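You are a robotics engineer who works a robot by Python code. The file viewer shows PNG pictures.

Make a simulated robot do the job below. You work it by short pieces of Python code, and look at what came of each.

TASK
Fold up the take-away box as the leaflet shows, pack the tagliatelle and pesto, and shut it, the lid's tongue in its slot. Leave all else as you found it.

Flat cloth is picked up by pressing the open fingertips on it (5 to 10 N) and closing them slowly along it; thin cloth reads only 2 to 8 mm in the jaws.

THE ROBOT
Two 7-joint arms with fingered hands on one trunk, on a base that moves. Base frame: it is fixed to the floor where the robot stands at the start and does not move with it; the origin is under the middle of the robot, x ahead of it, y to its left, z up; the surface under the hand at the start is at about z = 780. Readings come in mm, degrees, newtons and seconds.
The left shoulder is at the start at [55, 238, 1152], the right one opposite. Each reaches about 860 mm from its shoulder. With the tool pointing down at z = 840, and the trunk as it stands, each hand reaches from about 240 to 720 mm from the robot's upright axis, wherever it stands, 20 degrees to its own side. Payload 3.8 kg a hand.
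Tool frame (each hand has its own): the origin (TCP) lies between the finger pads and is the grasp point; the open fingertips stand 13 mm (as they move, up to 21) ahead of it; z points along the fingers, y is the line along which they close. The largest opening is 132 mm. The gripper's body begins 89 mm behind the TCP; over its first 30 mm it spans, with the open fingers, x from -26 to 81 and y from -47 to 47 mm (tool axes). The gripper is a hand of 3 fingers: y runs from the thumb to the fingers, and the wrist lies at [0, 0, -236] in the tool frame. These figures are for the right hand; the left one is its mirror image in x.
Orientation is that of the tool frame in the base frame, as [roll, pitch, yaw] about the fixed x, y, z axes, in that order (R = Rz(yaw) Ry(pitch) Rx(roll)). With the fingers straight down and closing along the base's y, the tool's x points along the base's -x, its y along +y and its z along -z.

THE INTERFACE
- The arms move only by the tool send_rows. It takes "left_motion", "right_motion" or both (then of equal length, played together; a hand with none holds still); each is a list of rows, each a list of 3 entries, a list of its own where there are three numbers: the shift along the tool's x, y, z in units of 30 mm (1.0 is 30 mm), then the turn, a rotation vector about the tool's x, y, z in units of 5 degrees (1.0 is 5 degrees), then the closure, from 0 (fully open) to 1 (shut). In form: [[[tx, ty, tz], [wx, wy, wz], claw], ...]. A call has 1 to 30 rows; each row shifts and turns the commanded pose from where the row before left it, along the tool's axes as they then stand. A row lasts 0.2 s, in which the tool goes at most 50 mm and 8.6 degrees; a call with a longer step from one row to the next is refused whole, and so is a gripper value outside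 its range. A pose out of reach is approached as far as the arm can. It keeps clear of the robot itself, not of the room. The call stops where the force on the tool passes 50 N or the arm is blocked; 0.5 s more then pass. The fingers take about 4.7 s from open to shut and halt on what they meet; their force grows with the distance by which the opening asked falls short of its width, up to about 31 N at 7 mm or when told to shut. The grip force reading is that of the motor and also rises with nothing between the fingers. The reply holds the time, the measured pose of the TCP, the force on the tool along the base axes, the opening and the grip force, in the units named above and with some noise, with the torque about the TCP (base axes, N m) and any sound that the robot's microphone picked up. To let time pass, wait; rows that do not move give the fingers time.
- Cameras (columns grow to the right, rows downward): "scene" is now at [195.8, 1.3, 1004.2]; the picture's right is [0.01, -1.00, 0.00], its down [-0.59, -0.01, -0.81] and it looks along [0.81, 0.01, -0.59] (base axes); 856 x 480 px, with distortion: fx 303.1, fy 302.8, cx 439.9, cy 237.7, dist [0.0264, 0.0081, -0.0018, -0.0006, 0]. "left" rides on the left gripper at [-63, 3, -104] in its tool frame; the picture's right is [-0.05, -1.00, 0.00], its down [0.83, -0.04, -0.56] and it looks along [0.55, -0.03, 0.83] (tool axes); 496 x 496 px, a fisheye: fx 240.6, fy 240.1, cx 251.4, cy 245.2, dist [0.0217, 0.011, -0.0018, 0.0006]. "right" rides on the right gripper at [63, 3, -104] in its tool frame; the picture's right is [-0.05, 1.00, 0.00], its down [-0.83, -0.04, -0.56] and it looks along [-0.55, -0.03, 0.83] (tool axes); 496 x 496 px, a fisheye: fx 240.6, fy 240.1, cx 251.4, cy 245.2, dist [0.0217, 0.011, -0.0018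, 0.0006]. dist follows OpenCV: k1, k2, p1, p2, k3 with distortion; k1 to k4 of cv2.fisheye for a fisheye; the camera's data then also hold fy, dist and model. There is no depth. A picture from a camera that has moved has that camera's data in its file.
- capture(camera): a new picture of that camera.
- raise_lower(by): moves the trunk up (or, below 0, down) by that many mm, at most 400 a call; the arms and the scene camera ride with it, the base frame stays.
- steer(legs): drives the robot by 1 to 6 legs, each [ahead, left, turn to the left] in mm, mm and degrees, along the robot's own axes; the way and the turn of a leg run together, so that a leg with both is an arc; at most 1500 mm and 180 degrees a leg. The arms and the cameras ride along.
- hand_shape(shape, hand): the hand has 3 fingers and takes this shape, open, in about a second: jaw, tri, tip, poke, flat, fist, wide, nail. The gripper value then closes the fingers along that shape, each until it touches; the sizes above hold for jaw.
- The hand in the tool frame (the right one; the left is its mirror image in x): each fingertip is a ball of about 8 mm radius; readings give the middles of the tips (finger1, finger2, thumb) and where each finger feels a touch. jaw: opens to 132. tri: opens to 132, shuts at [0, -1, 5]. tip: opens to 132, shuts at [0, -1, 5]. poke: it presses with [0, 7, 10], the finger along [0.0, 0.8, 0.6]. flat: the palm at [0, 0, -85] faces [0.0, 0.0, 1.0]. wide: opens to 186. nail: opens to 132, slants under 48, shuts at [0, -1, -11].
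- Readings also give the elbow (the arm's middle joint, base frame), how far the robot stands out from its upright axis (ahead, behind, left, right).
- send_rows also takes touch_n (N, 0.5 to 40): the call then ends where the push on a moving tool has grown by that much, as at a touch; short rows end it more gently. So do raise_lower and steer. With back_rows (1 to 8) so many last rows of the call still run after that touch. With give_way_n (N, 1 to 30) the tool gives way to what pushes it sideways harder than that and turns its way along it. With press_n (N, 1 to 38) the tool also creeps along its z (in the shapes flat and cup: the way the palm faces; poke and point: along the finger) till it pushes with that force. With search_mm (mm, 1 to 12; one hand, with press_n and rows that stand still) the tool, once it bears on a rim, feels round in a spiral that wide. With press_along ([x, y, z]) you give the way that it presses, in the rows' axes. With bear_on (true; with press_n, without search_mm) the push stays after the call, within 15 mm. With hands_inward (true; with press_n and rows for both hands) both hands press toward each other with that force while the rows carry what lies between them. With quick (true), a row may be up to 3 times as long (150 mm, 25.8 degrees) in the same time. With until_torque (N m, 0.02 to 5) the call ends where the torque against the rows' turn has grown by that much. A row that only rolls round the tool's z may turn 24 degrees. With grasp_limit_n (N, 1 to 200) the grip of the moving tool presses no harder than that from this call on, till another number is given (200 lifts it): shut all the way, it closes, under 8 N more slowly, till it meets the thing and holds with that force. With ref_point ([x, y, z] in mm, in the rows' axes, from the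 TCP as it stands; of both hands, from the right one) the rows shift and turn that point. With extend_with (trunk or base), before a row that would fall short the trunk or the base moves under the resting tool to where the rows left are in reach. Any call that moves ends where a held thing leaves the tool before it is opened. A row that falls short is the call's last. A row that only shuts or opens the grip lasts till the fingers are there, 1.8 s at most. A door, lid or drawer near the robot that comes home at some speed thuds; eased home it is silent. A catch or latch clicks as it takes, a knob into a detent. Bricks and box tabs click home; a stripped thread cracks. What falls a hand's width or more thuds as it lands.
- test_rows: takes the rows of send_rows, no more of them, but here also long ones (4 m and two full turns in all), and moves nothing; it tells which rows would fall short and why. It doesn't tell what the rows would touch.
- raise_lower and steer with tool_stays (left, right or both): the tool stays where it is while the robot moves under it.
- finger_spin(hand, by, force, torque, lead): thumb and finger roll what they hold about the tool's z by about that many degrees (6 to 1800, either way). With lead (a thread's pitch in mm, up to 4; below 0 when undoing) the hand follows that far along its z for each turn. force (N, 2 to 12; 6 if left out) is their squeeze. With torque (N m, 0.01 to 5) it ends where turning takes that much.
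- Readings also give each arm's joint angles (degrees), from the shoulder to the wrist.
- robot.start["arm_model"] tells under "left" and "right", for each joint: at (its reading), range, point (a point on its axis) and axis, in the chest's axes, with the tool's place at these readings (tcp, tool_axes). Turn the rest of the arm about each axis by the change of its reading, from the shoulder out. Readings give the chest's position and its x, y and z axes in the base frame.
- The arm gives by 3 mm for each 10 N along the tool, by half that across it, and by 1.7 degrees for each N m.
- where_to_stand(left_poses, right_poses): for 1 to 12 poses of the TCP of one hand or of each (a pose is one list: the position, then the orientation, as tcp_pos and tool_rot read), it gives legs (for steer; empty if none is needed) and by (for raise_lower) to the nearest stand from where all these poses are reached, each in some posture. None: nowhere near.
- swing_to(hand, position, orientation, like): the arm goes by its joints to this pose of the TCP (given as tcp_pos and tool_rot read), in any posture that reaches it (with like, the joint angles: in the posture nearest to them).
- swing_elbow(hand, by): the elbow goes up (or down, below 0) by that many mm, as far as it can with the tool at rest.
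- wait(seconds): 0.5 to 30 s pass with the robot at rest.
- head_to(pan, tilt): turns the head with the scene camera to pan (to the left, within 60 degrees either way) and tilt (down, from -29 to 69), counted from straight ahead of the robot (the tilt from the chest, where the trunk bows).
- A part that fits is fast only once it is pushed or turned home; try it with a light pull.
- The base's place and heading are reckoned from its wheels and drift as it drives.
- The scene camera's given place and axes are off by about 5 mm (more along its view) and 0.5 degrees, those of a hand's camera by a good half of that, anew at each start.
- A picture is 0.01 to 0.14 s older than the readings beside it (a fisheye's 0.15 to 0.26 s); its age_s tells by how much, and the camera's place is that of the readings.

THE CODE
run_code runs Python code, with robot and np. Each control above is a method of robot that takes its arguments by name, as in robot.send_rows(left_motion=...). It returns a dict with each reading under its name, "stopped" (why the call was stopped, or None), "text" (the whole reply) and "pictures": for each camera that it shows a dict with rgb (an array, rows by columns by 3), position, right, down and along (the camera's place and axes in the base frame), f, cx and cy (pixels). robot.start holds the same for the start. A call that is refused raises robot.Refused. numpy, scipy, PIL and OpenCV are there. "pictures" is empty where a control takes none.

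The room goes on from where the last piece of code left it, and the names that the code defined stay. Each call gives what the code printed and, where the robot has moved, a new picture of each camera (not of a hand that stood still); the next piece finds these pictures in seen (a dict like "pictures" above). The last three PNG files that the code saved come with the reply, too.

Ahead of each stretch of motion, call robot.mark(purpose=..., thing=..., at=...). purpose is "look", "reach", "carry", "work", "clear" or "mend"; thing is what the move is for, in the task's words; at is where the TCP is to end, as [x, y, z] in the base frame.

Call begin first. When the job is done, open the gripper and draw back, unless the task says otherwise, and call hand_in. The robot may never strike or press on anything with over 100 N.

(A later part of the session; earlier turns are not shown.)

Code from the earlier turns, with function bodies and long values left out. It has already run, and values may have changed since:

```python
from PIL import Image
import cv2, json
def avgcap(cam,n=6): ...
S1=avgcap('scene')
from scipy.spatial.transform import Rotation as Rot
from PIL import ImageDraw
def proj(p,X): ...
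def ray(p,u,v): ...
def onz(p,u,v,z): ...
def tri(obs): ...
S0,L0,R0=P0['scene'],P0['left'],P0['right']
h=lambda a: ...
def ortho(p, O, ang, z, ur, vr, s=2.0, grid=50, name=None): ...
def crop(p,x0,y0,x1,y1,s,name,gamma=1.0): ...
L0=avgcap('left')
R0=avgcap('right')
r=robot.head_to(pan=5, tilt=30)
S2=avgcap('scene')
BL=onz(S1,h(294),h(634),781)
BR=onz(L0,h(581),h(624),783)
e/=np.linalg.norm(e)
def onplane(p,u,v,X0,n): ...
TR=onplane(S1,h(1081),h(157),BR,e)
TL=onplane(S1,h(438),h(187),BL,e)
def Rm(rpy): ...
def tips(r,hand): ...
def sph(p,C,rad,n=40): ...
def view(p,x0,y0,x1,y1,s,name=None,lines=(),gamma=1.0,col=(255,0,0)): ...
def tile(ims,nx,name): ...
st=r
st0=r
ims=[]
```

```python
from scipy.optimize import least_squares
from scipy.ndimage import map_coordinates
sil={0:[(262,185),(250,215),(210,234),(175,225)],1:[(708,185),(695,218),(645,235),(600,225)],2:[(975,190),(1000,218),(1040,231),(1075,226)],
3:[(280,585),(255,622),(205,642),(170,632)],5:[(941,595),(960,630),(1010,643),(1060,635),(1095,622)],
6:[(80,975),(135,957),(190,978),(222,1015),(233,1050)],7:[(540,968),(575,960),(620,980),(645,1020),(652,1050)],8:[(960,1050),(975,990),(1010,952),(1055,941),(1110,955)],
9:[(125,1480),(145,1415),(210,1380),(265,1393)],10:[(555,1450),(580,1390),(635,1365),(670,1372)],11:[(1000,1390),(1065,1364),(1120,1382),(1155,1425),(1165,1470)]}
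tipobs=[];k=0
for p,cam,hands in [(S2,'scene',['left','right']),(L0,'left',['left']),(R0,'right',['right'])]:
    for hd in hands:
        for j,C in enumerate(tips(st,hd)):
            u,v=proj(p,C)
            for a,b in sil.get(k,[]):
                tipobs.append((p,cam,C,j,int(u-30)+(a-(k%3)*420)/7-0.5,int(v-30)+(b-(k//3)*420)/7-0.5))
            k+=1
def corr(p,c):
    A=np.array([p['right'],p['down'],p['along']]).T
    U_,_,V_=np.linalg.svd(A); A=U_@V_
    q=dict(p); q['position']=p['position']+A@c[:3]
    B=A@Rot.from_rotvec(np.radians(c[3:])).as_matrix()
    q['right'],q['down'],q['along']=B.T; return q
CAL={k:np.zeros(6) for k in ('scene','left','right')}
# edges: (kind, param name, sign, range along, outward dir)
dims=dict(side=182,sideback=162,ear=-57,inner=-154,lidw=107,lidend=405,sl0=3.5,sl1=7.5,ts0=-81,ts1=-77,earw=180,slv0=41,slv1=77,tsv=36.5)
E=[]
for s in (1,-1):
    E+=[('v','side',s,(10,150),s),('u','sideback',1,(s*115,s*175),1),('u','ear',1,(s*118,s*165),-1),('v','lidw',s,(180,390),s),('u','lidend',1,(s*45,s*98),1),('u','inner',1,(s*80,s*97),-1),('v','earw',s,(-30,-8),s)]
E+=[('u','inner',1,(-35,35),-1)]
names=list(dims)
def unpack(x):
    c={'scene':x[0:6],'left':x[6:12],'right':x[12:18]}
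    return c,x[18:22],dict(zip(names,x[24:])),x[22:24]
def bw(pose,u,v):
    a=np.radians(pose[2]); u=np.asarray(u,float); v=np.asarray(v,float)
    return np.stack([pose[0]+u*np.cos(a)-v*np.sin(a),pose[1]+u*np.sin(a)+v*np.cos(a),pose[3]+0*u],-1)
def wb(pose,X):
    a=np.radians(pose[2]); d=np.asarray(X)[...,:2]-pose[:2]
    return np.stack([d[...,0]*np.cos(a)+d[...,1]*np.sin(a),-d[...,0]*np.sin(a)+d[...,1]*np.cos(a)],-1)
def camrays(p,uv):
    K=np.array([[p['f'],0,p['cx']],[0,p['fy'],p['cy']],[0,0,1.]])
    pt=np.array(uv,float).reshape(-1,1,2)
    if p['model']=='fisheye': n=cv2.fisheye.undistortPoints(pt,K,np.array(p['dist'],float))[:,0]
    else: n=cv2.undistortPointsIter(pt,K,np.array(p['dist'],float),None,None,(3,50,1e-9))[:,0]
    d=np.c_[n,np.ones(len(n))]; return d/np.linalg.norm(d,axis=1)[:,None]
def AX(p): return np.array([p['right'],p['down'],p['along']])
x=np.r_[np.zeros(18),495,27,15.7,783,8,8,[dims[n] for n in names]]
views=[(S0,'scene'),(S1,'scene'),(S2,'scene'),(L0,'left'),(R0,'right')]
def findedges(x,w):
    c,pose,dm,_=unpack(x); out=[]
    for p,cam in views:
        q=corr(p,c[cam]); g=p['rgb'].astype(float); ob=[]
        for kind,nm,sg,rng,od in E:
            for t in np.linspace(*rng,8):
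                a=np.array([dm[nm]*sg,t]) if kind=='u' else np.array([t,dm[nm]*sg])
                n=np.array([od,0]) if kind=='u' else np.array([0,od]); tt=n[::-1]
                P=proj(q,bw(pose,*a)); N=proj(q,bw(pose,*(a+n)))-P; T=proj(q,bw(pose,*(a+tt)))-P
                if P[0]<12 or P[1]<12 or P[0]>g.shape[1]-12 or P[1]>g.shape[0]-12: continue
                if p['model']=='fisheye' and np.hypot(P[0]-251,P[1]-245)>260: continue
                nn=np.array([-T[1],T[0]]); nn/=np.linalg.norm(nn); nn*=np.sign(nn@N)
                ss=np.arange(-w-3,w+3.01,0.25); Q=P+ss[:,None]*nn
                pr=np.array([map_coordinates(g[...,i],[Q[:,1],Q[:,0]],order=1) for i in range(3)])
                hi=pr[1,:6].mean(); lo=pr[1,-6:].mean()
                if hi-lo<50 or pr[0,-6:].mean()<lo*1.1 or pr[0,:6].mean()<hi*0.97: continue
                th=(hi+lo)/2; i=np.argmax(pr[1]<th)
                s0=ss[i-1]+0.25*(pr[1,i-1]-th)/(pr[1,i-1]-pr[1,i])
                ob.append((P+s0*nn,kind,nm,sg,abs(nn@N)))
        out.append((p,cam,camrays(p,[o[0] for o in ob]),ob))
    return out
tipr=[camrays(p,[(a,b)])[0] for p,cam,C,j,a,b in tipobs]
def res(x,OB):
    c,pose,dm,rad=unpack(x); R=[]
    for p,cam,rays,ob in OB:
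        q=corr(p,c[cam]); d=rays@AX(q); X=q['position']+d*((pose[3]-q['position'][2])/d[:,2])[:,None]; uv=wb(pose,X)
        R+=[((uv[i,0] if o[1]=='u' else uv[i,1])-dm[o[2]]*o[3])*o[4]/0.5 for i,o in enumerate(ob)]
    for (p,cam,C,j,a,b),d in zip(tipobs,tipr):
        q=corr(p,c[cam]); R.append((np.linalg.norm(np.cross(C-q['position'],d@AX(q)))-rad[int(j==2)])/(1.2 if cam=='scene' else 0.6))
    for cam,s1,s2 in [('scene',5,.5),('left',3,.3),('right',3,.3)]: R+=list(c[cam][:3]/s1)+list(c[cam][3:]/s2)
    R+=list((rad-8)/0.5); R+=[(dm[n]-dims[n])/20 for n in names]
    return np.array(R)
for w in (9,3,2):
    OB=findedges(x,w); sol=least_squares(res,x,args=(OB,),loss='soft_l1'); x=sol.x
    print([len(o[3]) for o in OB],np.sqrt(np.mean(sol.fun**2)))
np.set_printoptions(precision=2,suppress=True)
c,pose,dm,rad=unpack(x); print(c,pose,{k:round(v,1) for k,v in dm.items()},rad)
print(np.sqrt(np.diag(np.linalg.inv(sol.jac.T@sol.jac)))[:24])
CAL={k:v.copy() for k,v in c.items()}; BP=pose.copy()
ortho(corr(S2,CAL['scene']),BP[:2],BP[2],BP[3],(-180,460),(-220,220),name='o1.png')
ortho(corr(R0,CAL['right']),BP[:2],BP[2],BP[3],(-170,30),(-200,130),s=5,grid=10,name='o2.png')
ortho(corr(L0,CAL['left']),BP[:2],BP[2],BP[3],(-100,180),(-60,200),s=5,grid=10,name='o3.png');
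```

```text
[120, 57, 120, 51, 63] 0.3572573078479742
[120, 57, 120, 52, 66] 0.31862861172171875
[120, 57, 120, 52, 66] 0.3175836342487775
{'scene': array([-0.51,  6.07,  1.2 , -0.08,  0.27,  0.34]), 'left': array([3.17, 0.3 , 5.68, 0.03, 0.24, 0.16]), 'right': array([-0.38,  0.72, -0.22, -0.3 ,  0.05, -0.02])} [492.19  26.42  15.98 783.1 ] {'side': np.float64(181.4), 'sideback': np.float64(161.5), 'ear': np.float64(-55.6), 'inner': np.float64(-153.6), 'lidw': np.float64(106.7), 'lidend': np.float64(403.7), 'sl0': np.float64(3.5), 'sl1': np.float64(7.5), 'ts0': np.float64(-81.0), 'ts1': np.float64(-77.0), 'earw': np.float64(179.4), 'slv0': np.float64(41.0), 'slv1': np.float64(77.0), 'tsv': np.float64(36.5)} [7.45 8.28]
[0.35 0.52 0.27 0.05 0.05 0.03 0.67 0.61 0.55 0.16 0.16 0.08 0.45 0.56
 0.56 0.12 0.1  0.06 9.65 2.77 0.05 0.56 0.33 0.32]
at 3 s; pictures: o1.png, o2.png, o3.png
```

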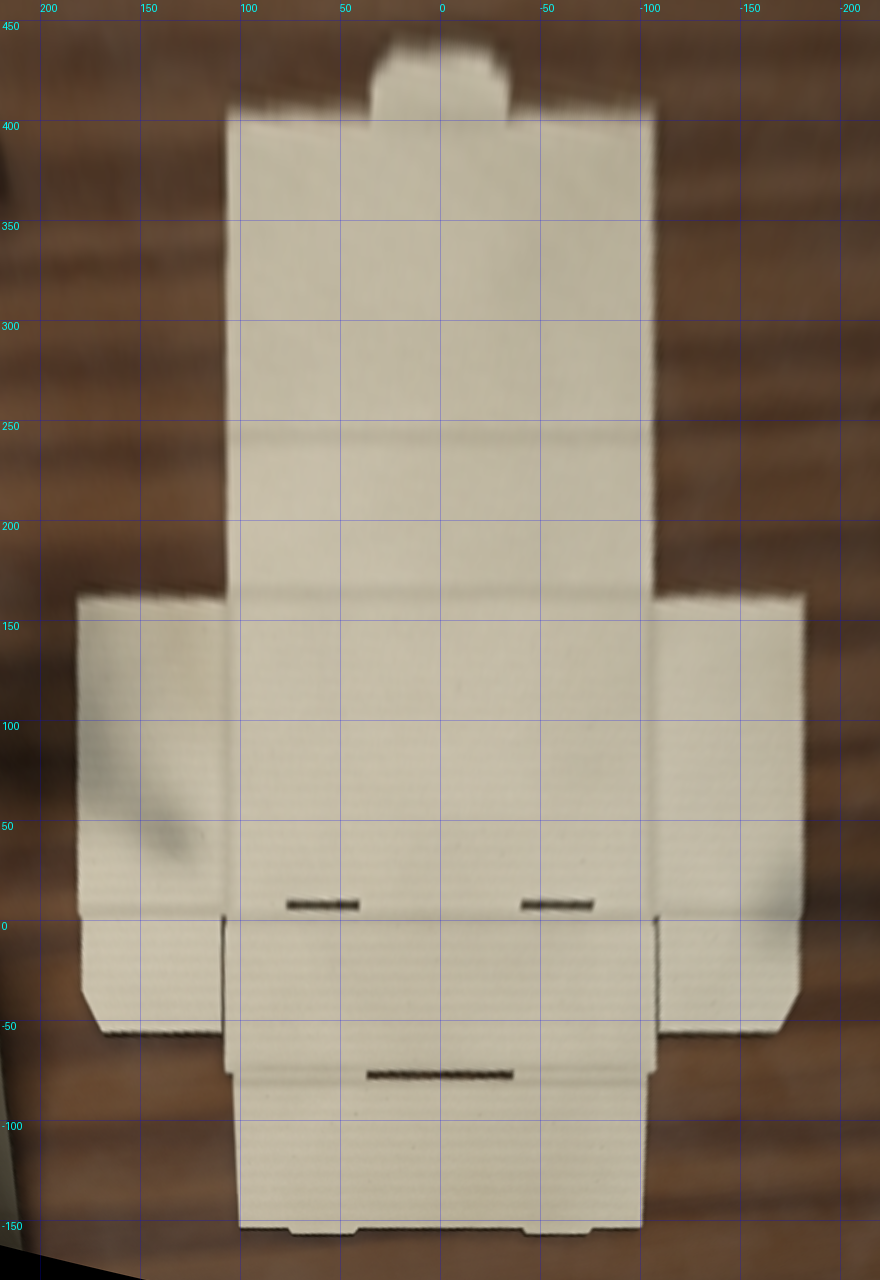

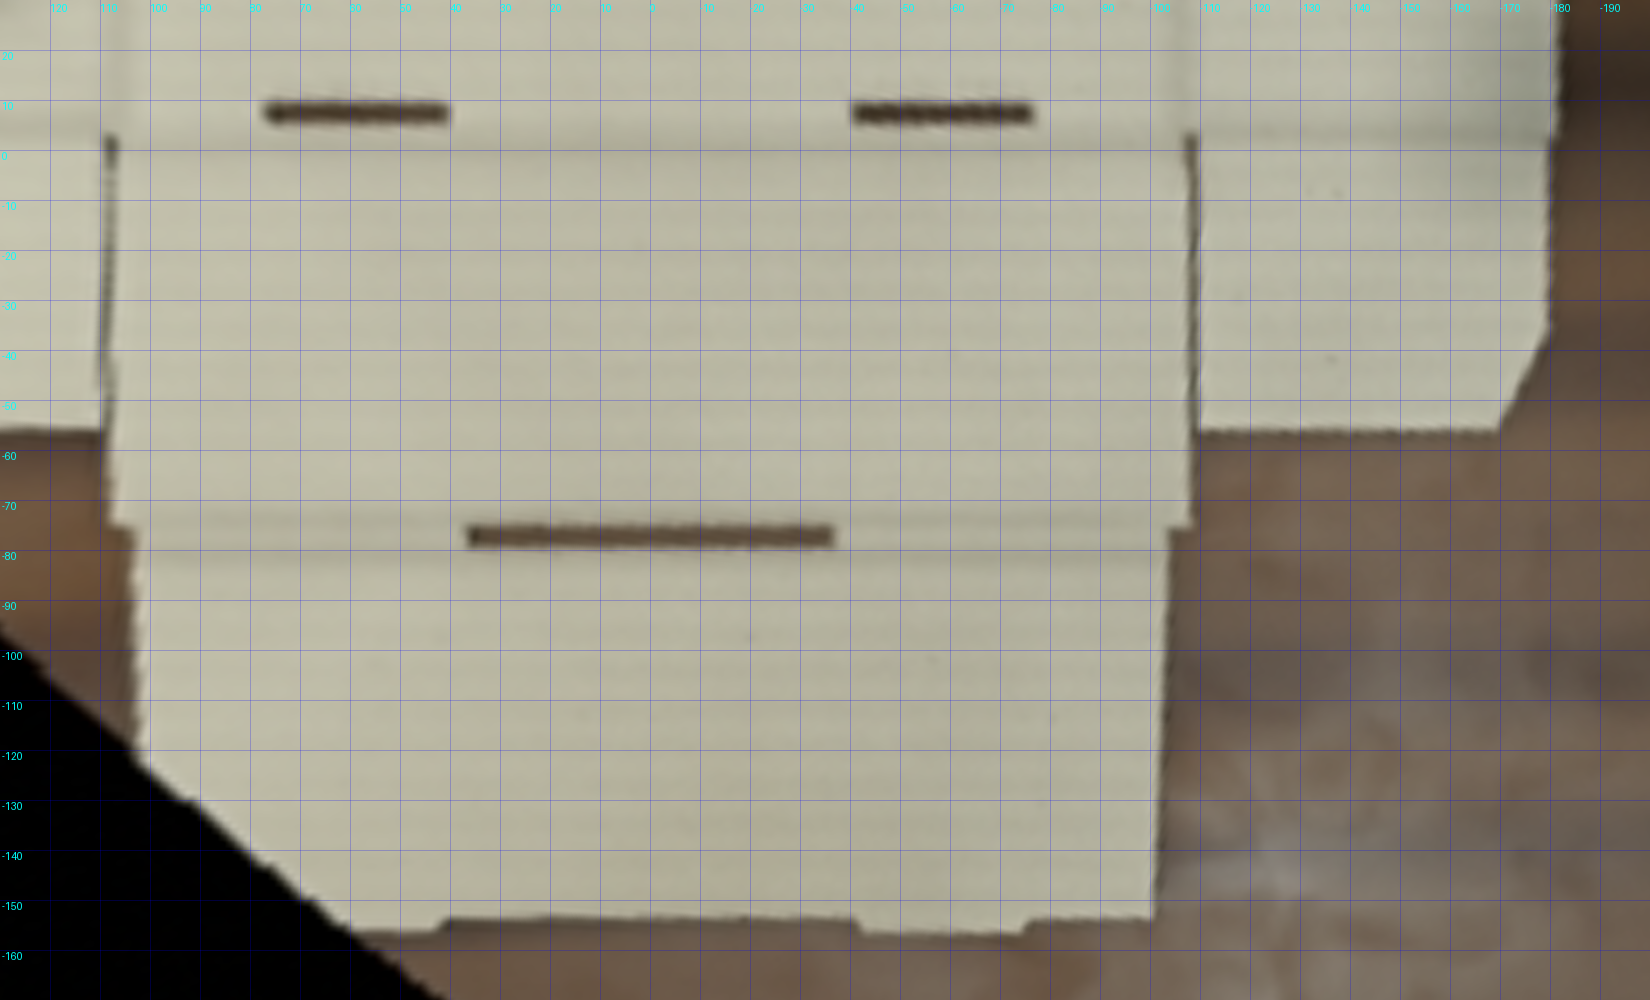

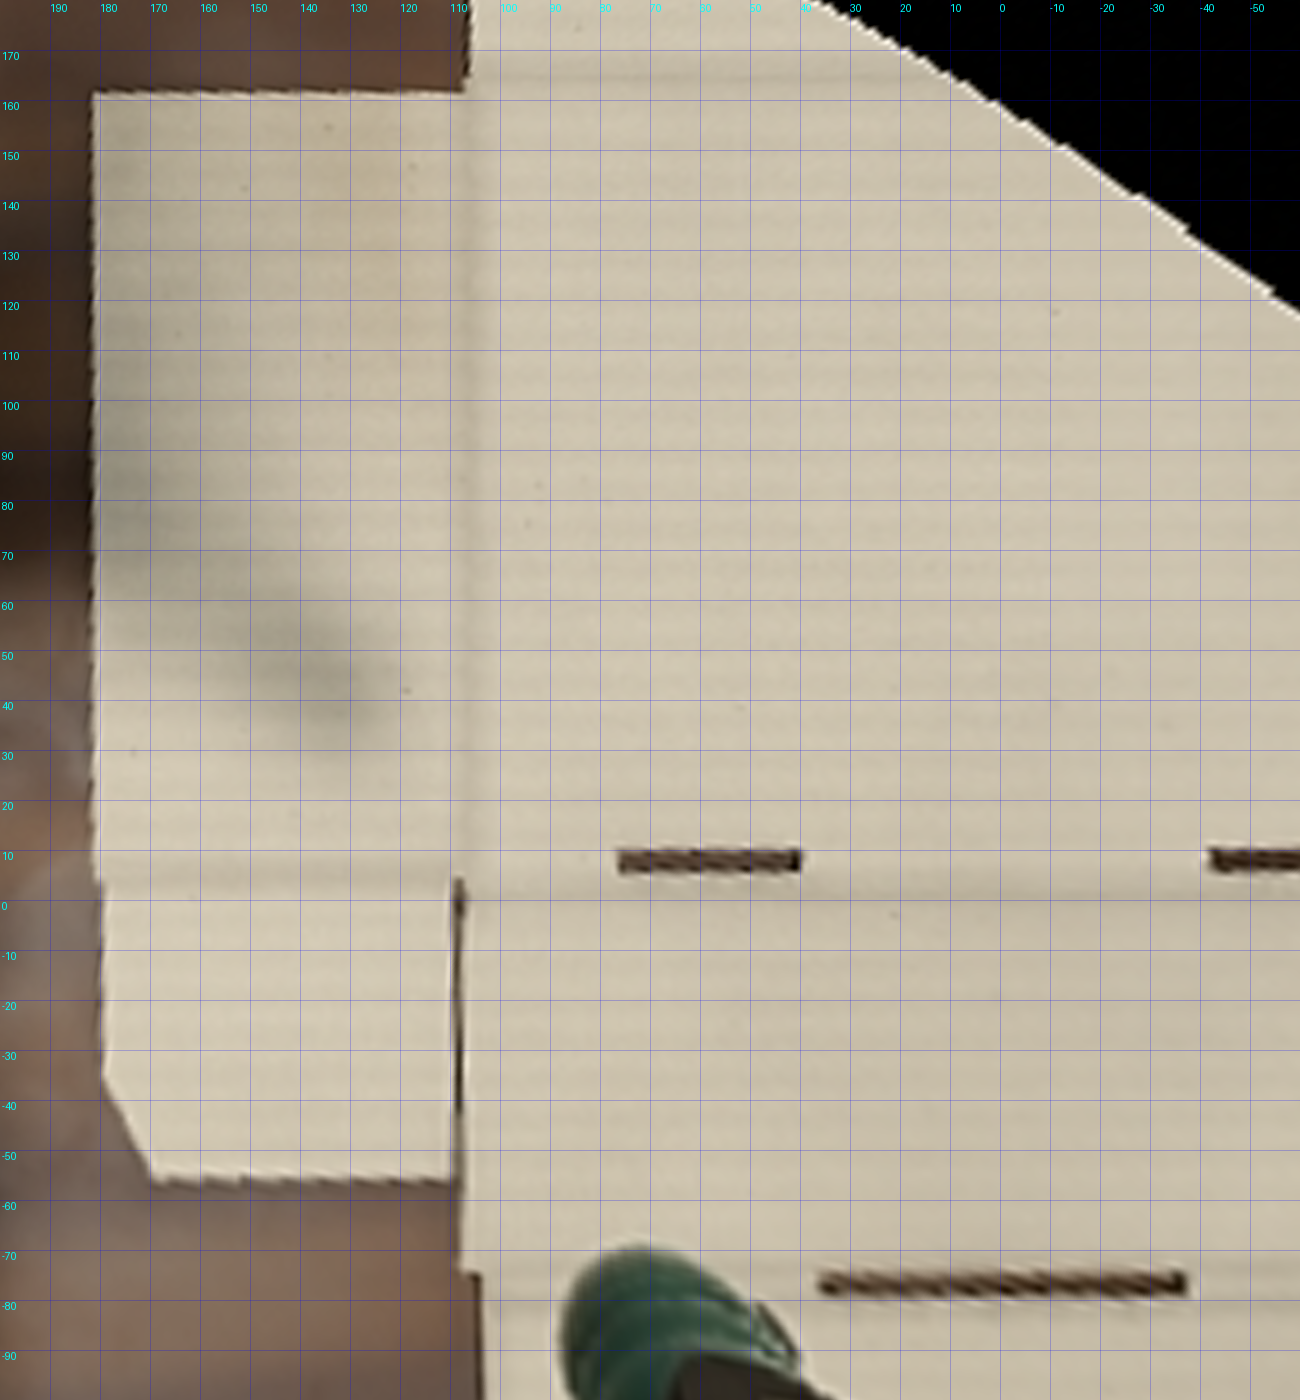

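```python
np.set_printoptions(precision=1,suppress=True)
cS0,cS1,cS2=[corr(p,CAL['scene']) for p in (S0,S1,S2)]; cL0=corr(L0,CAL['left']); cR0=corr(R0,CAL['right'])
print('foot',onz(cS0,h(408),h(555),783),onz(cS2,h(472),h(617),783),onz(cL0,h(498),h(405),783))
BL=onz(cS1,h(294),h(634),782); BR=onz(cL0,h(581),h(624),783); e=BL-BR; e[2]=0; e/=np.linalg.norm(e)
TR=onplane(cS1,h(1081),h(157),BR,e); TL=onplane(cS1,h(438),h(187),BL,e); print(BL,BR,TR,TL, wb(BP,np.array([BL,BR,TR,TL])))
print('walls',wb(BP,np.array([onz(cR0,h(a),h(b),0) for a,b in [(10,240),(180,510),(270,570),(435,520)]])))
print('table',wb(BP,np.array([onz(cS2,h(a),h(b),781) for a,b in [(1690,705),(970,307),(200,368),(1000,925)]])))
LEAF=np.array([BR+(BL-BR)*a+(TR-BR)*b for a in np.linspace(0,1,45) for b in np.linspace(0,1,32)])
AM=robot.start['arm_model']
def fk(hand,q,r):
    m=AM[hand]; Rr=np.eye(3); t=np.zeros(3); pts=[]
    for i in range(7):
        p=np.array(m['point'][i]); pts.append(Rr@p+t)
        Ri=Rot.from_rotvec(np.array(m['axis'][i])*np.radians(q[i]-m['at'][i])).as_matrix()
        t=t+Rr@(p-Ri@p); Rr=Rr@Ri
    C=np.array(r['chest axes']).T; c0=np.array(r['chest position'])
    return c0+C@(Rr@np.array(m['tcp'])+t), C@Rr@np.array(m['tool_axes']).T, c0+np.array(pts)@C.T
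def ik(hand,P,R,r,q0=None,ez=None):
    q0=np.array(r[hand+'_joint angles'] if q0 is None else q0,float); rg=np.array(AM[hand]['range'])
    def f(q):
        p,Rq,pts=fk(hand,q,r)
        return np.r_[p-P,300*Rot.from_matrix(R.T@Rq).as_rotvec(),0.01*(q-q0),0 if ez is None else 0.05*(pts[3][2]-ez)]
    s=least_squares(f,np.clip(q0,rg[:,0]+1.1,rg[:,1]-1.1),bounds=(rg[:,0]+1,rg[:,1]-1)); return s.x,np.linalg.norm(s.fun[:6])
def segd(A,B,X):
    d=B-A; t=np.clip((X-A)@d/(d@d),0,1); return np.linalg.norm(A+t[:,None]*d-X,axis=1).min()
def clr(q,r,hand='left'):
    p,R,pts=fk(hand,q,r)
    return np.array([segd(pts[1],pts[3],LEAF),segd(pts[3],pts[5],LEAF),segd(pts[5],p-R[:,2]*90,LEAF)])
def W(u,v,z): return bw(BP,u,v)+np.array([0,0,z])
def B(X): X=np.asarray(X,float); return np.concatenate([wb(BP,X),X[...,2:]-BP[3]],-1)
def RB(): return Rot.from_euler('z',BP[2],degrees=True).as_matrix()
def OR(yaw=0,lu=0,lv=0):
    # fingers down, tool y along box v turned by yaw; wrist leans toward +u by lu and +v by lv degrees
    D=np.diag([-1.,1,-1])
    return RB()@Rot.from_rotvec(np.radians([-lv,lu,0])).as_matrix()@Rot.from_euler('z',yaw,degrees=True).as_matrix()@D
print(fk('left',st['left_joint angles'],st)[0],clr(st['left_joint angles'],st))
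for nm,P,R in [('hold',W(100,45,18),OR()),('lw15',W(110,160,12),OR(0,0,15)),('lw45',W(110,160,35),OR(0,0,45)),('tag',W(55,465,20),OR(90))]:
    for ez in (None,1150,1200,1250):
        q,er=ik('left',P,R,st,ez=ez); print(nm,ez,q,round(er,1),fk('left',q,st)[2][3],clr(q,st))
```

```text
foot [419.5 241.8 783. ] [419.5 242.1 783. ] [419.3 241.5 783. ]
[ 80.7 560.7 782. ] [242.7 169.2 783. ] [ 380.6  226.3 1044.7] [ 220.3  618.4 1044.8] [[-248.5  626.8]
 [-200.5  205.9]
 [ -52.2  222.9]
 [ -98.4  644. ]]
walls [[ -703.2 -1465.1]
 [  312.8 -1416.1]
 [  628.8 -1242.4]
 [  611.   -622. ]]
table [[-169.7 -315.3]
 [ 541.7 -230.9]
 [ 446.2  624.1]
 [-198.8    7.3]]
[463.8 244.3 926.9] [78.2 78.2 85. ]
hold None [  82.6   32.2  -60.7   66.5 -108.9   88.1  -25.5] 0.0 [ 358.1  301.2 1057.1] [ 14.4  14.8 234.2]
hold 1150 [101.5  35.9 -97.7  66.7 -79.4  67.1 -24. ] 0.0 [ 376.4  290.4 1148.4] [104.6  89.6 234.2]
hold 1200 [ 112.8   31.8 -120.6   66.5  -58.2   54.7  -29.4] 0.0 [ 378.8  256.2 1196.6] [150.1 119.9 234.2]
hold 1250 [ 122.9   21.8 -146.    66.   -25.4   44.2  -44.9] 0.1 [ 371.8  196.5 1232.2] [187.4 148.8 234.2]
lw15 None [  66.1   54.   -49.8   83.8 -100.6   76.1  -36.4] 0.0 [ 288.1  434.  1042.2] [  7.4   3.1 163.7]
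lw15 1150 [ 91.5  61.2 -92.9  84.3 -76.7  52.4 -37. ] 0.0 [ 317.2  429.  1148.4] [104.8  90.6 163.7]
lw15 1200 [ 105.5   58.4 -115.9   84.1  -60.3   40.9  -43.3] 0.0 [ 332.9  401.9 1197. ] [149.3 112.9 163.7]
lw15 1250 [ 118.5   49.4 -140.8   83.5  -29.2   30.   -62.1] 0.0 [ 349.9  349.2 1242.5] [188.2 123.4 163.6]
lw45 None [ 48.   55.6 -29.5  82.9 -80.9  63.6 -59.2] 0.0 [224.9 467.2 996.4] [ 21.6   2.4 182.9]
lw45 1150 [ 86.   70.6 -97.1  83.9 -27.   35.2 -85.8] 0.0 [ 277.5  473.5 1146.1] [102.1  74.3 182.9]
lw45 1200 [ 102.8   66.2 -124.9   83.5    5.6   32.7 -109.3] 0.0 [ 304.5  442.5 1192.5] [146.3 100.6 182.9]
lw45 1250 [ 113.2   58.  -146.    83.    34.8   37.  -129.5] 0.1 [ 329.   400.7 1223.1] [172.3 113.  182.8]
tag None [ 49.   91.9 -52.9  96.6 -89.1  67.3  34.7] 0.0 [ 147.4  548.9 1153.8] [143.5  56.5 134.1]
tag 1150 [ 47.1  91.5 -50.4  96.5 -89.7  68.1  34.7] 0.0 [ 146.   549.4 1150.1] [141.4  54.6 134.1]
tag 1200 [ 80.1  94.9 -92.6  97.2 -82.   57.1  33.9] 0.0 [ 168.2  538.2 1197.6] [172.   76.7 134.1]
tag 1250 [ 115.5   89.2 -139.1   96.2  -70.2   44.2   29.7] 0.0 [ 202.   512.4 1245.9] [209.2  95.6 134.1]
at 3 s; pictures: none, as the robot has not moved
```

```python
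from scipy.interpolate import CubicSpline, PchipInterpolator
from scipy.spatial.transform import Slerp, RotationSpline
CMD={}; CL={'left':0.,'right':0.}; G={'st':st}
def meas(hand): r=G['st']; return np.array(r[hand+'_tcp_pos']),Rm(r[hand+'_tool_rot'])
def sync(*hands):
    for hd in hands or ('left','right'): CMD[hd]=meas(hd)
sync()
def cl(op): return float(np.clip(1-op/132,0,1))
def path(hand,wps,n,ease=True):
    P0,R0_=CMD[hand]; Ps=[P0]+[np.array(w[0],float) for w in wps]; Rs=Rot.from_matrix([R0_]+[w[1] for w in wps]); Cs=[CL[hand]]+[w[2] for w in wps]
    d=[max(np.linalg.norm(Ps[i+1]-Ps[i]),4*np.degrees((Rs[i].inv()*Rs[i+1]).magnitude()),1e-3) for i in range(len(wps))]
    s=np.r_[0,np.cumsum(d)]; s/=s[-1]
    w=np.ones(n)
    if ease and n>=4:
        k=min(2,n//3); rp=np.arange(1,k+1)/(k+1); w[:k]=rp; w[-k:]=rp[::-1]
    t=np.clip(np.cumsum(w)/w.sum(),0,1)
    return list(zip(PchipInterpolator(s,Ps)(t),Slerp(s,Rs)(t).as_matrix(),np.interp(t,s,Cs)))
def rows(hand,poses):
    P,R=CMD[hand]; out=[]
    for p,r_,c in poses:
        out.append([[float(a) for a in R.T@(p-P)/30],[float(a) for a in np.degrees(Rot.from_matrix(R.T@r_).as_rotvec())/5],float(np.clip(c,0,1))]); P,R=p,r_
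    return out
def rep(r=None,hands=('left','right')):
    r=r or G['st']
    print('t',r['time'],'stopped',r['stopped'])
    for hd in hands:
        print(' ',hd,'tcp',B(r[hd+'_tcp_pos']),'err',RB().T@(np.array(r[hd+'_tcp_pos'])-CMD[hd][0]),'F',RB().T@np.array(r[hd+'_force']),'op',r[hd+'_opening'],'gf',r[hd+'_gripper_force'],'\n     tips',B(tips(r,hd)).round(1).tolist(),'q',r[hd+'_joint angles'])
    print('  Lelbow',r['left_elbow'],'clr',clr(r['left_joint angles'],r),'chest',r['chest position'])
    known=('time','left_','right_','trunk','robot x','stands','chest','head pan')
    std=[a+b for a in('left_','right_') for b in ('tcp_pos','tool_rot','force','moment','opening','gripper_force','shape','fingertips','joint angles','elbow')]
    for ln in r['text'].split('\n'):
        k=ln.split(':')[0]
        if k not in std and not ln.startswith(('time','trunk','robot x','stands','chest','head pan')): print('  >>',ln)
def play(left=None,right=None,test=False,quiet=False,**kw):
    a={}
    if left: a['left_motion']=rows('left',left)
    if right: a['right_motion']=rows('right',right)
    if test: print(robot.test_rows(**a)['text']); return
    r=robot.send_rows(**a,**kw); G['st']=r
    for hd,ps in (('left',left),('right',right)):
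        if ps: CMD[hd]=(np.array(ps[-1][0]),ps[-1][1]); CL[hd]=ps[-1][2]
    if not quiet: rep(r)
    return r
robot.mark(purpose="reach", thing="take-away box: hold its floor, get to the right side wall", at=W(100,45,20).tolist())
G['st']=robot.swing_elbow(hand='left',by=100); rep()
G['st']=robot.hand_shape(shape='nail',hand='right'); rep(); print(G['st']['right_fingertips'])
r=play(left=path('left',[(W(80,150,120),OR(-7),cl(100))],6),right=path('right',[(W(20,-185,130),OR(-7,0,-7),cl(100))],6))
print(r['right_fingertips'],r['left_fingertips'])
```

```text
t 4.7 stopped None
  left tcp [ 32.4 216.7 142.8] err [-0.3  0.1  0. ] F [-0.9  0.7  0. ] op 131.9 gf 0.0 
     tips [[64.7, 283.9, 137.8], [41.5, 291.6, 137.8], [12.2, 144.7, 138.7]] q [101.3, 74.9, -84.9, 109.4, -82.3, 78.5, -34.5]
  right tcp [ -42.  -196.5  176.9] err [-0.2 -0.  -0.1] F [-0.3  0.5  0. ] op 131.8 gf 0.0 
     tips [[-33.0, -121.9, 172.0], [-9.8, -129.0, 172.0], [-62.6, -267.8, 172.9]] q [79.2, 48.5, -39.3, 96.4, 78.0, -112.4, -32.6]
  Lelbow [275.5, 467.6, 1214.4] clr [171.  142.8  83.9] chest [10.7, 0.3, 1149.0]
t 5.6 stopped None
  left tcp [ 32.7 216.6 142.9] err [0.  0.  0.1] F [-1.1  0.  -0.2] op 131.9 gf 0.0 
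     tips [[65.0, 283.8, 137.9], [41.8, 291.5, 137.9], [12.5, 144.6, 138.8]] q [101.3, 75.0, -84.8, 109.4, -82.3, 78.5, -34.5]
  right tcp [ -41.8 -196.4  177.1] err [0.  0.  0.1] F [-0.7  0.6  0.1] op 131.8 gf 0.1 
     tips [[-32.8, -121.8, 172.2], [-9.5, -129.0, 172.2], [-62.4, -267.8, 173.1]] q [79.3, 48.6, -39.3, 96.5, 78.0, -112.4, -32.5]
  Lelbow [275.5, 467.6, 1214.4] clr [170.9 143.3  84.5] chest [11.1, 0.2, 1148.9]
[[11.9, 74.2, 4.9], [-12.4, 73.7, 4.9], [0.2, -74.3, 4.0]]
t 7.3 stopped None
  left tcp [ 79.1 150.7 120.2] err [-0.9  0.7  0.2] F [-1.3  0.2 -0.9] op 101.1 gf 4.4 
     tips [[98.1, 204.9, 114.0], [74.7, 208.1, 114.7], [71.7, 94.0, 114.3]] q [101.6, 60.2, -85.5, 92.5, -83.3, 78.5, -27.8]
  right tcp [  20.4 -185.   130.7] err [0.4 0.  0.7] F [-0.2 -0.8 -0.5] op 102.1 gf 6.8 
     tips [[15.6, -127.0, 131.7], [39.6, -130.4, 131.2], [13.4, -240.9, 118.7]] q [83.9, 45.1, -49.8, 78.3, 81.6, -97.7, -51.6]
  Lelbow [327.3, 409.0, 1194.5] clr [147.4 142.  150.3] chest [12.5, -0.2, 1148.8]
  >> left joints allow a turn about the tool's z of: [140.0, -200.0]
  >> right joints allow a turn about the tool's z of: [230.0, -120.0]
[[11.9, 56.6, 6.1], [-12.3, 56.2, 6.2], [-0.1, -57.4, 5.0]] [[-12.1, 56.1, 6.3], [11.5, 56.4, 5.6], [0.4, -57.2, 5.8]]
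at 7 s; pictures: scene, right, left
```

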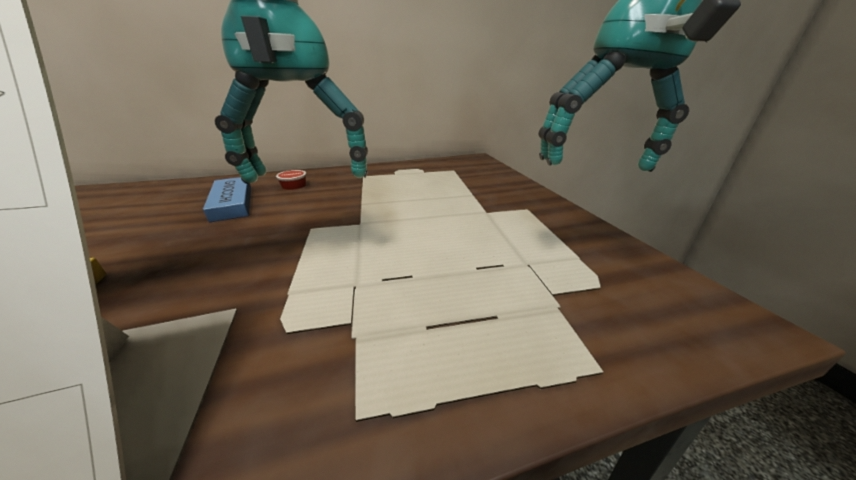

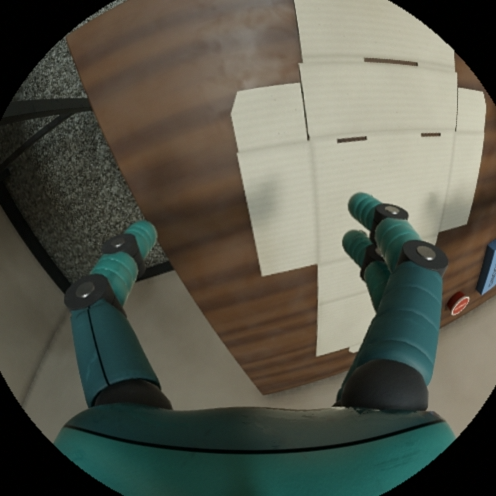

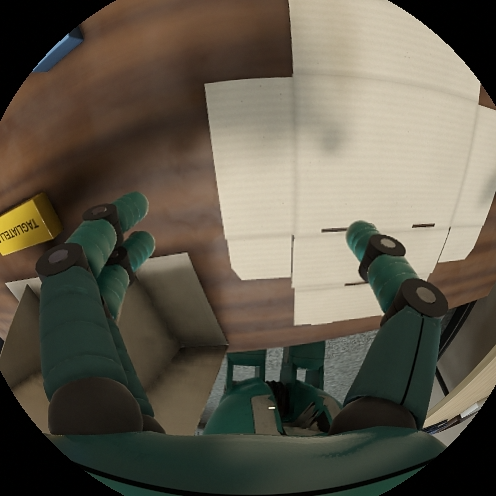

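```python
HIST=[(dict(seen),G['st'])]
r=play(left=path('left',[(W(95,70,75),OR(-2),cl(75)),(W(100,45,24),OR(0),cl(60))],11),right=path('right',[(W(80,-175,28),OR(0,0,-20),cl(40))],11))
print(r['right_fingertips'],r['left_fingertips'])
def cap(cam='scene',n=3): return corr(avgcap(cam,n),CAL[cam])
def zoom(p,X,rad=50,s=None,name='z.png',hands=(),lines=(),gamma=0.8):
    u,v=proj(p,X); L=list(lines)
    for hd in hands: L+=[sph(p,C,8) for C in tips(G['st'],hd)]
    return view(p,u-rad*1.3,v-rad,u+rad*1.3,v+rad,s or 480/rad,name,L,gamma)
S=cap(); zoom(S,np.array(r['right_tcp_pos'])+[0,0,15],45);
```

```text
t 10.0 stopped None
  left tcp [100.   46.3  23.3] err [ 0.   1.3 -0.7] F [-0.4  0.3  1.5] op 59.4 gf 0.0 
     tips [[111.7, 84.8, 18.8], [87.8, 83.9, 18.6], [99.7, 6.8, 18.4]] q [96.7, 36.5, -87.6, 67.3, -87.5, 73.4, -22.8]
  right tcp [  79.4 -174.3   28.5] err [-0.6  0.7  0.5] F [-0.8 -1.3 -0.4] op 40.3 gf 0.0 
     tips [[68.2, -151.5, 48.1], [91.5, -151.9, 48.2], [78.9, -207.0, 28.6]] q [82.0, 30.6, -48.4, 43.4, 83.3, -85.6, -82.3]
  Lelbow [373.5, 299.8, 1125.6] clr [ 84.7  78.6 234.2] chest [12.6, -0.2, 1148.8]
  >> left joints allow a turn about the tool's z of: [140.0, -190.0]
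  >> right joints allow a turn about the tool's z of: [250.0, -90.0]
[[11.3, 28.1, -10.6], [-12.0, 27.8, -11.0], [0.5, -30.7, -11.2]] [[-11.8, 38.4, 4.7], [12.1, 37.6, 4.9], [0.5, -39.6, 4.7]]
at 10 s; pictures: scene, right, left, z.png
```

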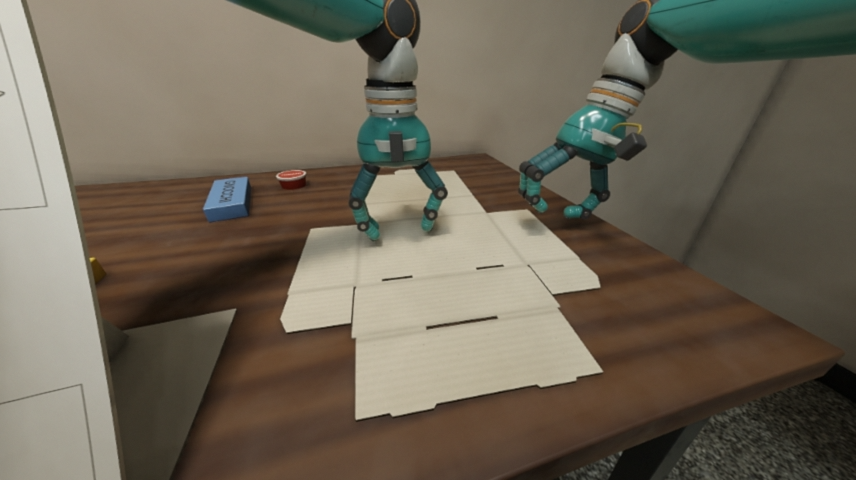

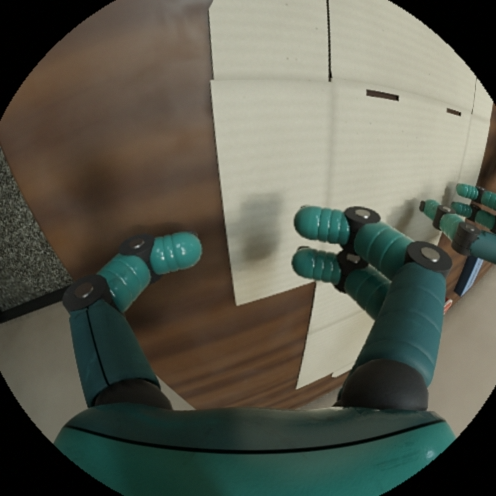

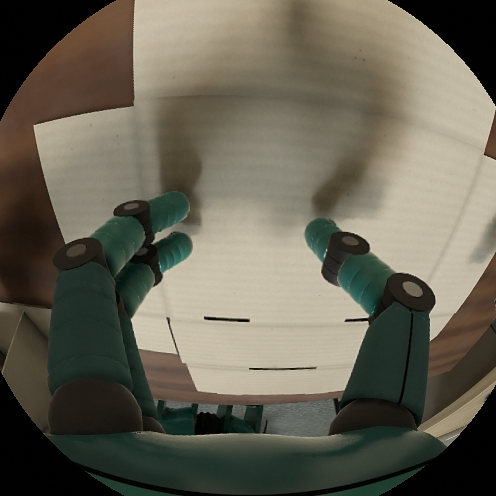

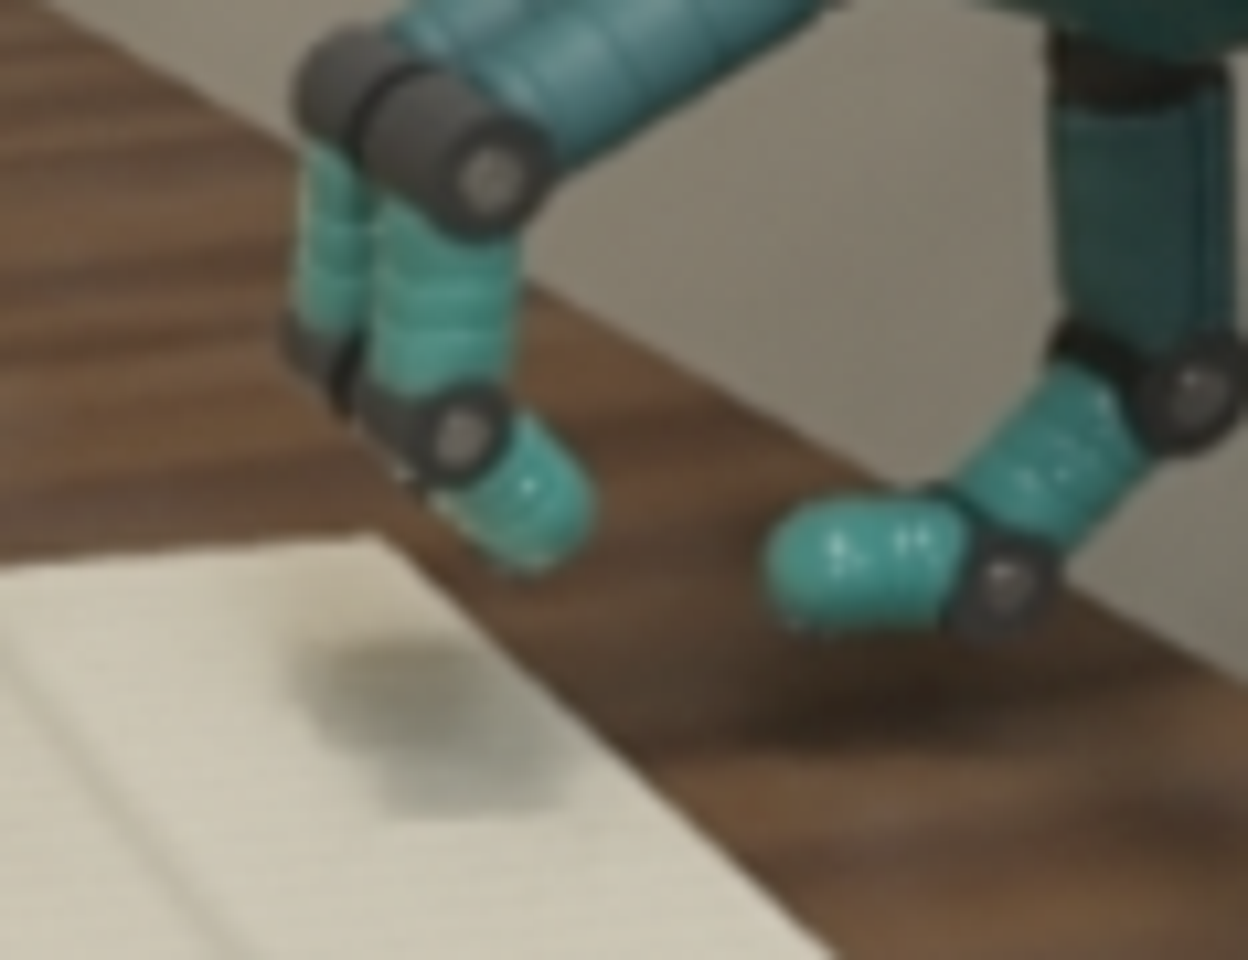

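```python
Rp=cap('right'); P,R=meas('right')
u,v=proj(S,np.array(r['right_tcp_pos'])+[0,0,15]); s=480/45; x0=int(u-45*1.3); y0=int(v-45)
def totool(X,hand): P,R=meas(hand); return R.T@(X-P)
for nm,(a,b),(c_,d_) in [('thumb DIP',(1003,585),(138,244)),('thumb PIP',(1190,388),(87,289)),('f DIP',(462,435),(362,213)),('f PIP',(490,175),(428,253))]:
    X,e_=tri([(S,x0+a/s-.5,y0+b/s-.5),(Rp,c_,d_)]); print(nm,totool(X,'right'),e_)
# nail in the jaw shape, from the early pictures
Pl,Rl=np.array(st0['left_tcp_pos']),Rm(st0['left_tool_rot'])
X=onplane(cS1,580+545/9-.5,140+903/9-.5,tips(st0,'left')[2],Rl[:,0]); print('nail tip rel ball',Rl.T@(X-tips(st0,'left')[2]))
X=onplane(cS1,580+485/9-.5,140+905/9-.5,tips(st0,'left')[2],Rl[:,0]); print('ball bottom rel ball',Rl.T@(X-tips(st0,'left')[2]))
crop(Rp,110,170,496,320,5,'a.png',0.8)
zoom(S,np.array(r['left_tcp_pos'])+[0,0,15],45);
```

```text
thumb DIP [  8.  -51.2 -18. ] [0.607612802832405, 0.6076128028326899]
thumb PIP [ 11.  -58.5 -51.3] [0.7807035599756809, 0.7807035599755566]
f DIP [ 19.4  47.7 -19.4] [0.5428367130955964, 0.5428367130956159]
f PIP [ 19.7  61.2 -50.3] [1.0085240003281712, 1.0085240003283273]
nail tip rel ball [-0.  -7.6  7.3]
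ball bottom rel ball [-0.  -2.6  9.1]
at 10 s; pictures: a.png, z.png
```

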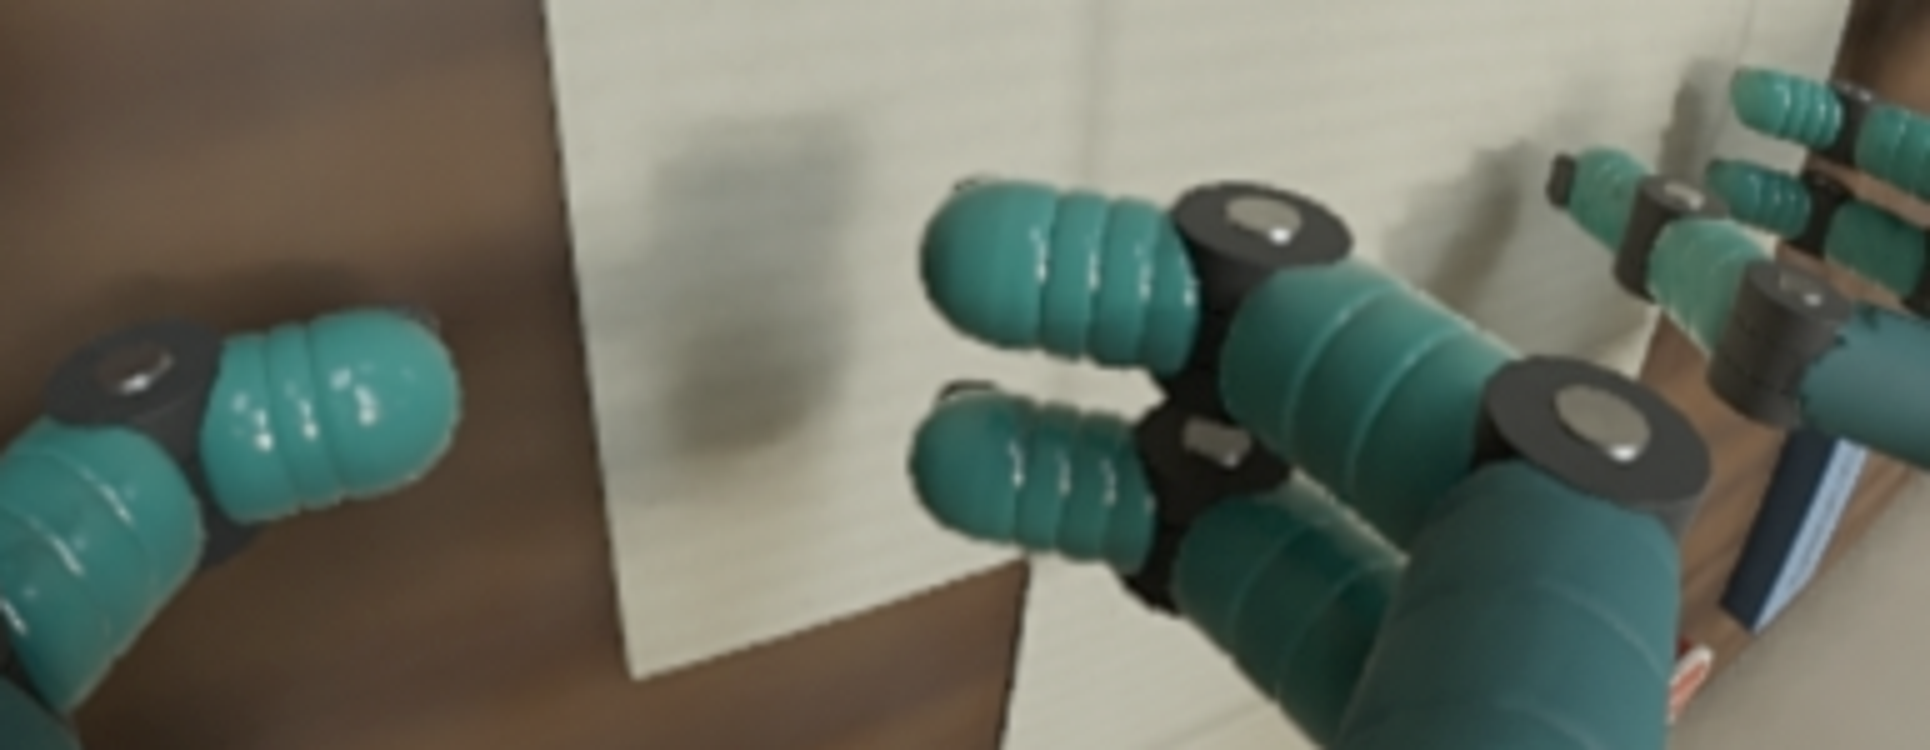

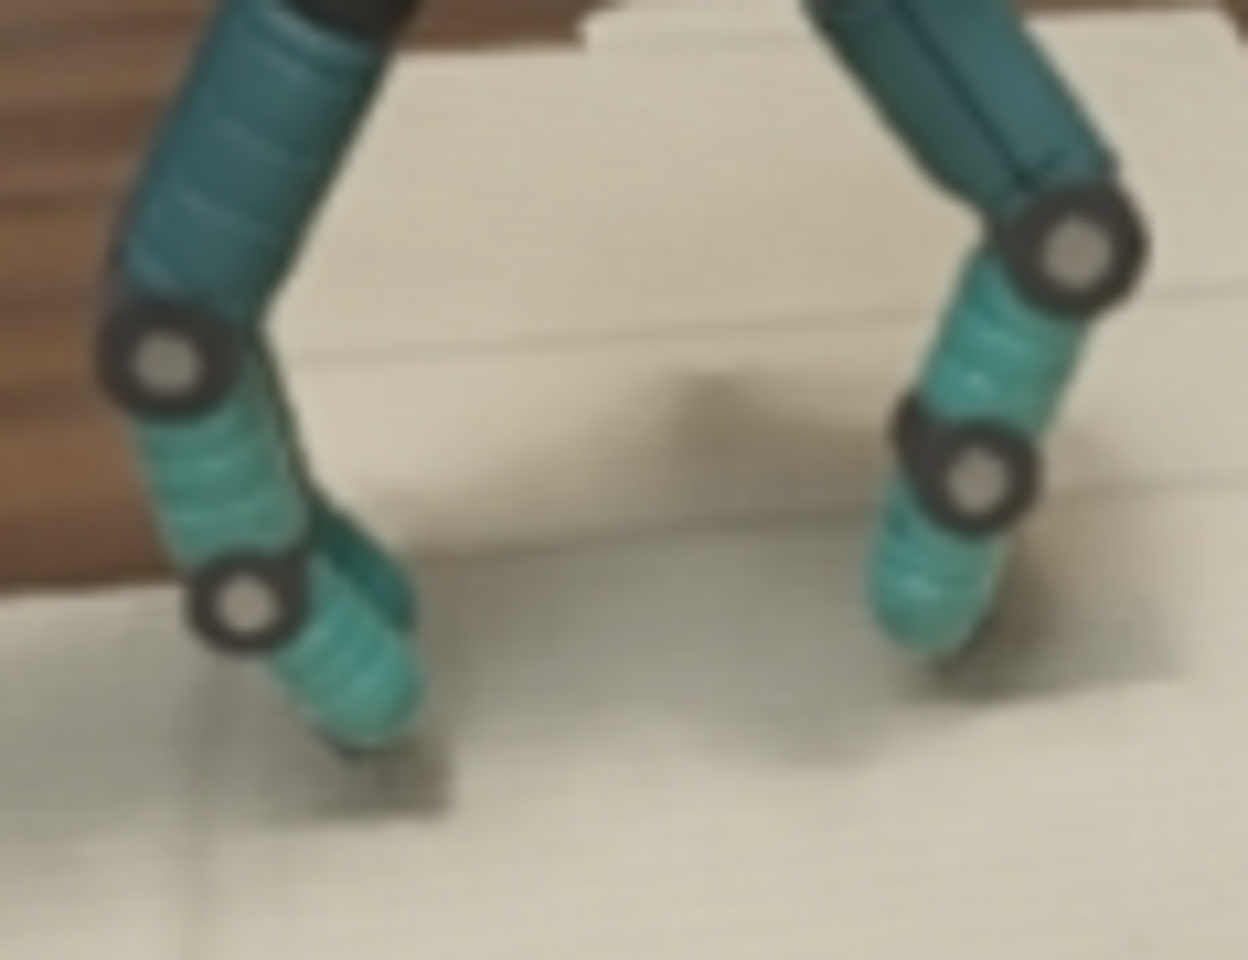

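```python
TH=np.array([0.3,-30.7,-11.2])   # thumb ball, nail shape, 40 open
def at(X,R,off): return X-R@off
Rr=OR(0,0,-4)
r=play(left=path('left',[(W(112,58,15),OR(0),cl(60))],4),right=path('right',[(at(W(65,-195,10),Rr,TH),Rr,cl(40))],4))
def still(hand,n): return [(CMD[hand][0],CMD[hand][1],CL[hand])]*n
robot.mark(purpose="work", thing="take-away box: hold its floor down", at=W(112,58,12).tolist())
r=play(left=still('left',4),press_n=15,bear_on=True)
robot.mark(purpose="reach", thing="take-away box: right side wall's edge", at=at(W(65,-195,7),Rr,TH).tolist())
r=play(right=still('right',4),press_n=3)
S=cap(); zoom(S,np.array(r['right_tcp_pos'])+[0,0,15],45); print(r['right_fingertips'])
```

```text
t 11.3 stopped None
  left tcp [111.9  59.8  14.9] err [-0.1  1.8 -0.1] F [ 0.2  0.7 -0.1] op 59.8 gf 0.1 
     tips [[123.5, 98.3, 10.4], [99.6, 97.4, 10.2], [111.5, 20.2, 10.0]] q [95.6, 37.0, -87.6, 65.1, -87.4, 72.7, -25.7]
  right tcp [  63.8 -162.3    0.9] err [-1.5  1.3 -0.1] F [-0.3 -0.4  0. ] op 39.6 gf 0.1 
     tips [[52.6, -135.0, 13.5], [75.9, -135.3, 13.8], [62.9, -192.2, 11.0]] q [81.4, 29.9, -56.7, 55.5, 71.6, -85.4, -67.5]
  Lelbow [372.3, 308.0, 1121.9] clr [ 79.7  75.8 233.1] chest [12.7, -0.2, 1148.8]
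  >> left joints allow a turn about the tool's z of: [140.0, -200.0]
  >> right joints allow a turn about the tool's z of: [250.0, -100.0]
t 12.3 stopped None
  left tcp [112.9  59.   13.5] err [ 0.9  1.  -1.5] F [-2.5  1.2 16.9] op 60.4 gf 0.0 
     tips [[124.5, 98.3, 8.9], [100.4, 98.3, 9.1], [112.6, 19.4, 8.5]] q [95.4, 36.5, -87.6, 64.2, -87.5, 72.7, -26.0]
  right tcp [  63.7 -163.1    1.4] err [-1.6  0.4  0.4] F [ 0.1  0.7 -0.1] op 39.6 gf 0.1 
     tips [[52.4, -135.9, 14.0], [75.7, -136.2, 14.3], [62.8, -193.1, 11.5]] q [81.3, 29.8, -56.7, 55.3, 71.7, -85.4, -67.7]
  Lelbow [372.7, 300.2, 1120.5] clr [ 78.3  73.9 233.4] chest [11.2, 0.3, 1148.9]
  >> left_mean force: [-1.71, 0.7, 13.27]
  >> left_still pressing with: 15
  >> left_touch: [[-10.6, 38.9, 14.0], [12.6, 39.2, 14.2], [1.4, -43.1, 12.9]]
  >> right_mean force: [0.16, -0.3, -0.22]
  >> left joints allow a turn about the tool's z of: [140.0, -200.0]
t 13.6 stopped None
  left tcp [112.6  59.4  13.4] err [ 0.6  1.4 -1.6] F [-2.4  1.8 14.4] op 59.8 gf 0.0 
     tips [[125.0, 97.6, 9.0], [100.5, 98.2, 9.2], [112.3, 19.8, 8.3]] q [95.5, 36.5, -87.6, 64.3, -87.5, 72.9, -25.9]
  right tcp [  63.  -162.    -3.5] err [-2.3  1.6 -4.5] F [-0.1 -0.9  0.1] op 39.6 gf 0.1 
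     tips [[51.7, -134.7, 9.1], [75.0, -135.1, 9.4], [62.0, -192.0, 6.6]] q [81.1, 29.5, -56.7, 54.8, 71.5, -84.9, -67.9]
  Lelbow [372.7, 300.2, 1120.5] clr [ 78.6  74.3 233.6] chest [11.4, 0.4, 1148.8]
  >> left_mean force: [-2.34, 0.88, 14.83]
  >> left_still pressing with: 15
  >> left_touch: [[-10.1, 39.3, 15.1], [13.0, 39.4, 14.3], [1.0, -43.8, 14.4]]
  >> right_mean force: [0.1, 0.05, -0.02]
  >> right joints allow a turn about the tool's z of: [250.0, -100.0]
[[11.3, 28.1, -10.6], [-12.0, 27.8, -11.0], [0.9, -29.2, -12.2]]
at 14 s; pictures: scene, right, left, z.png
```

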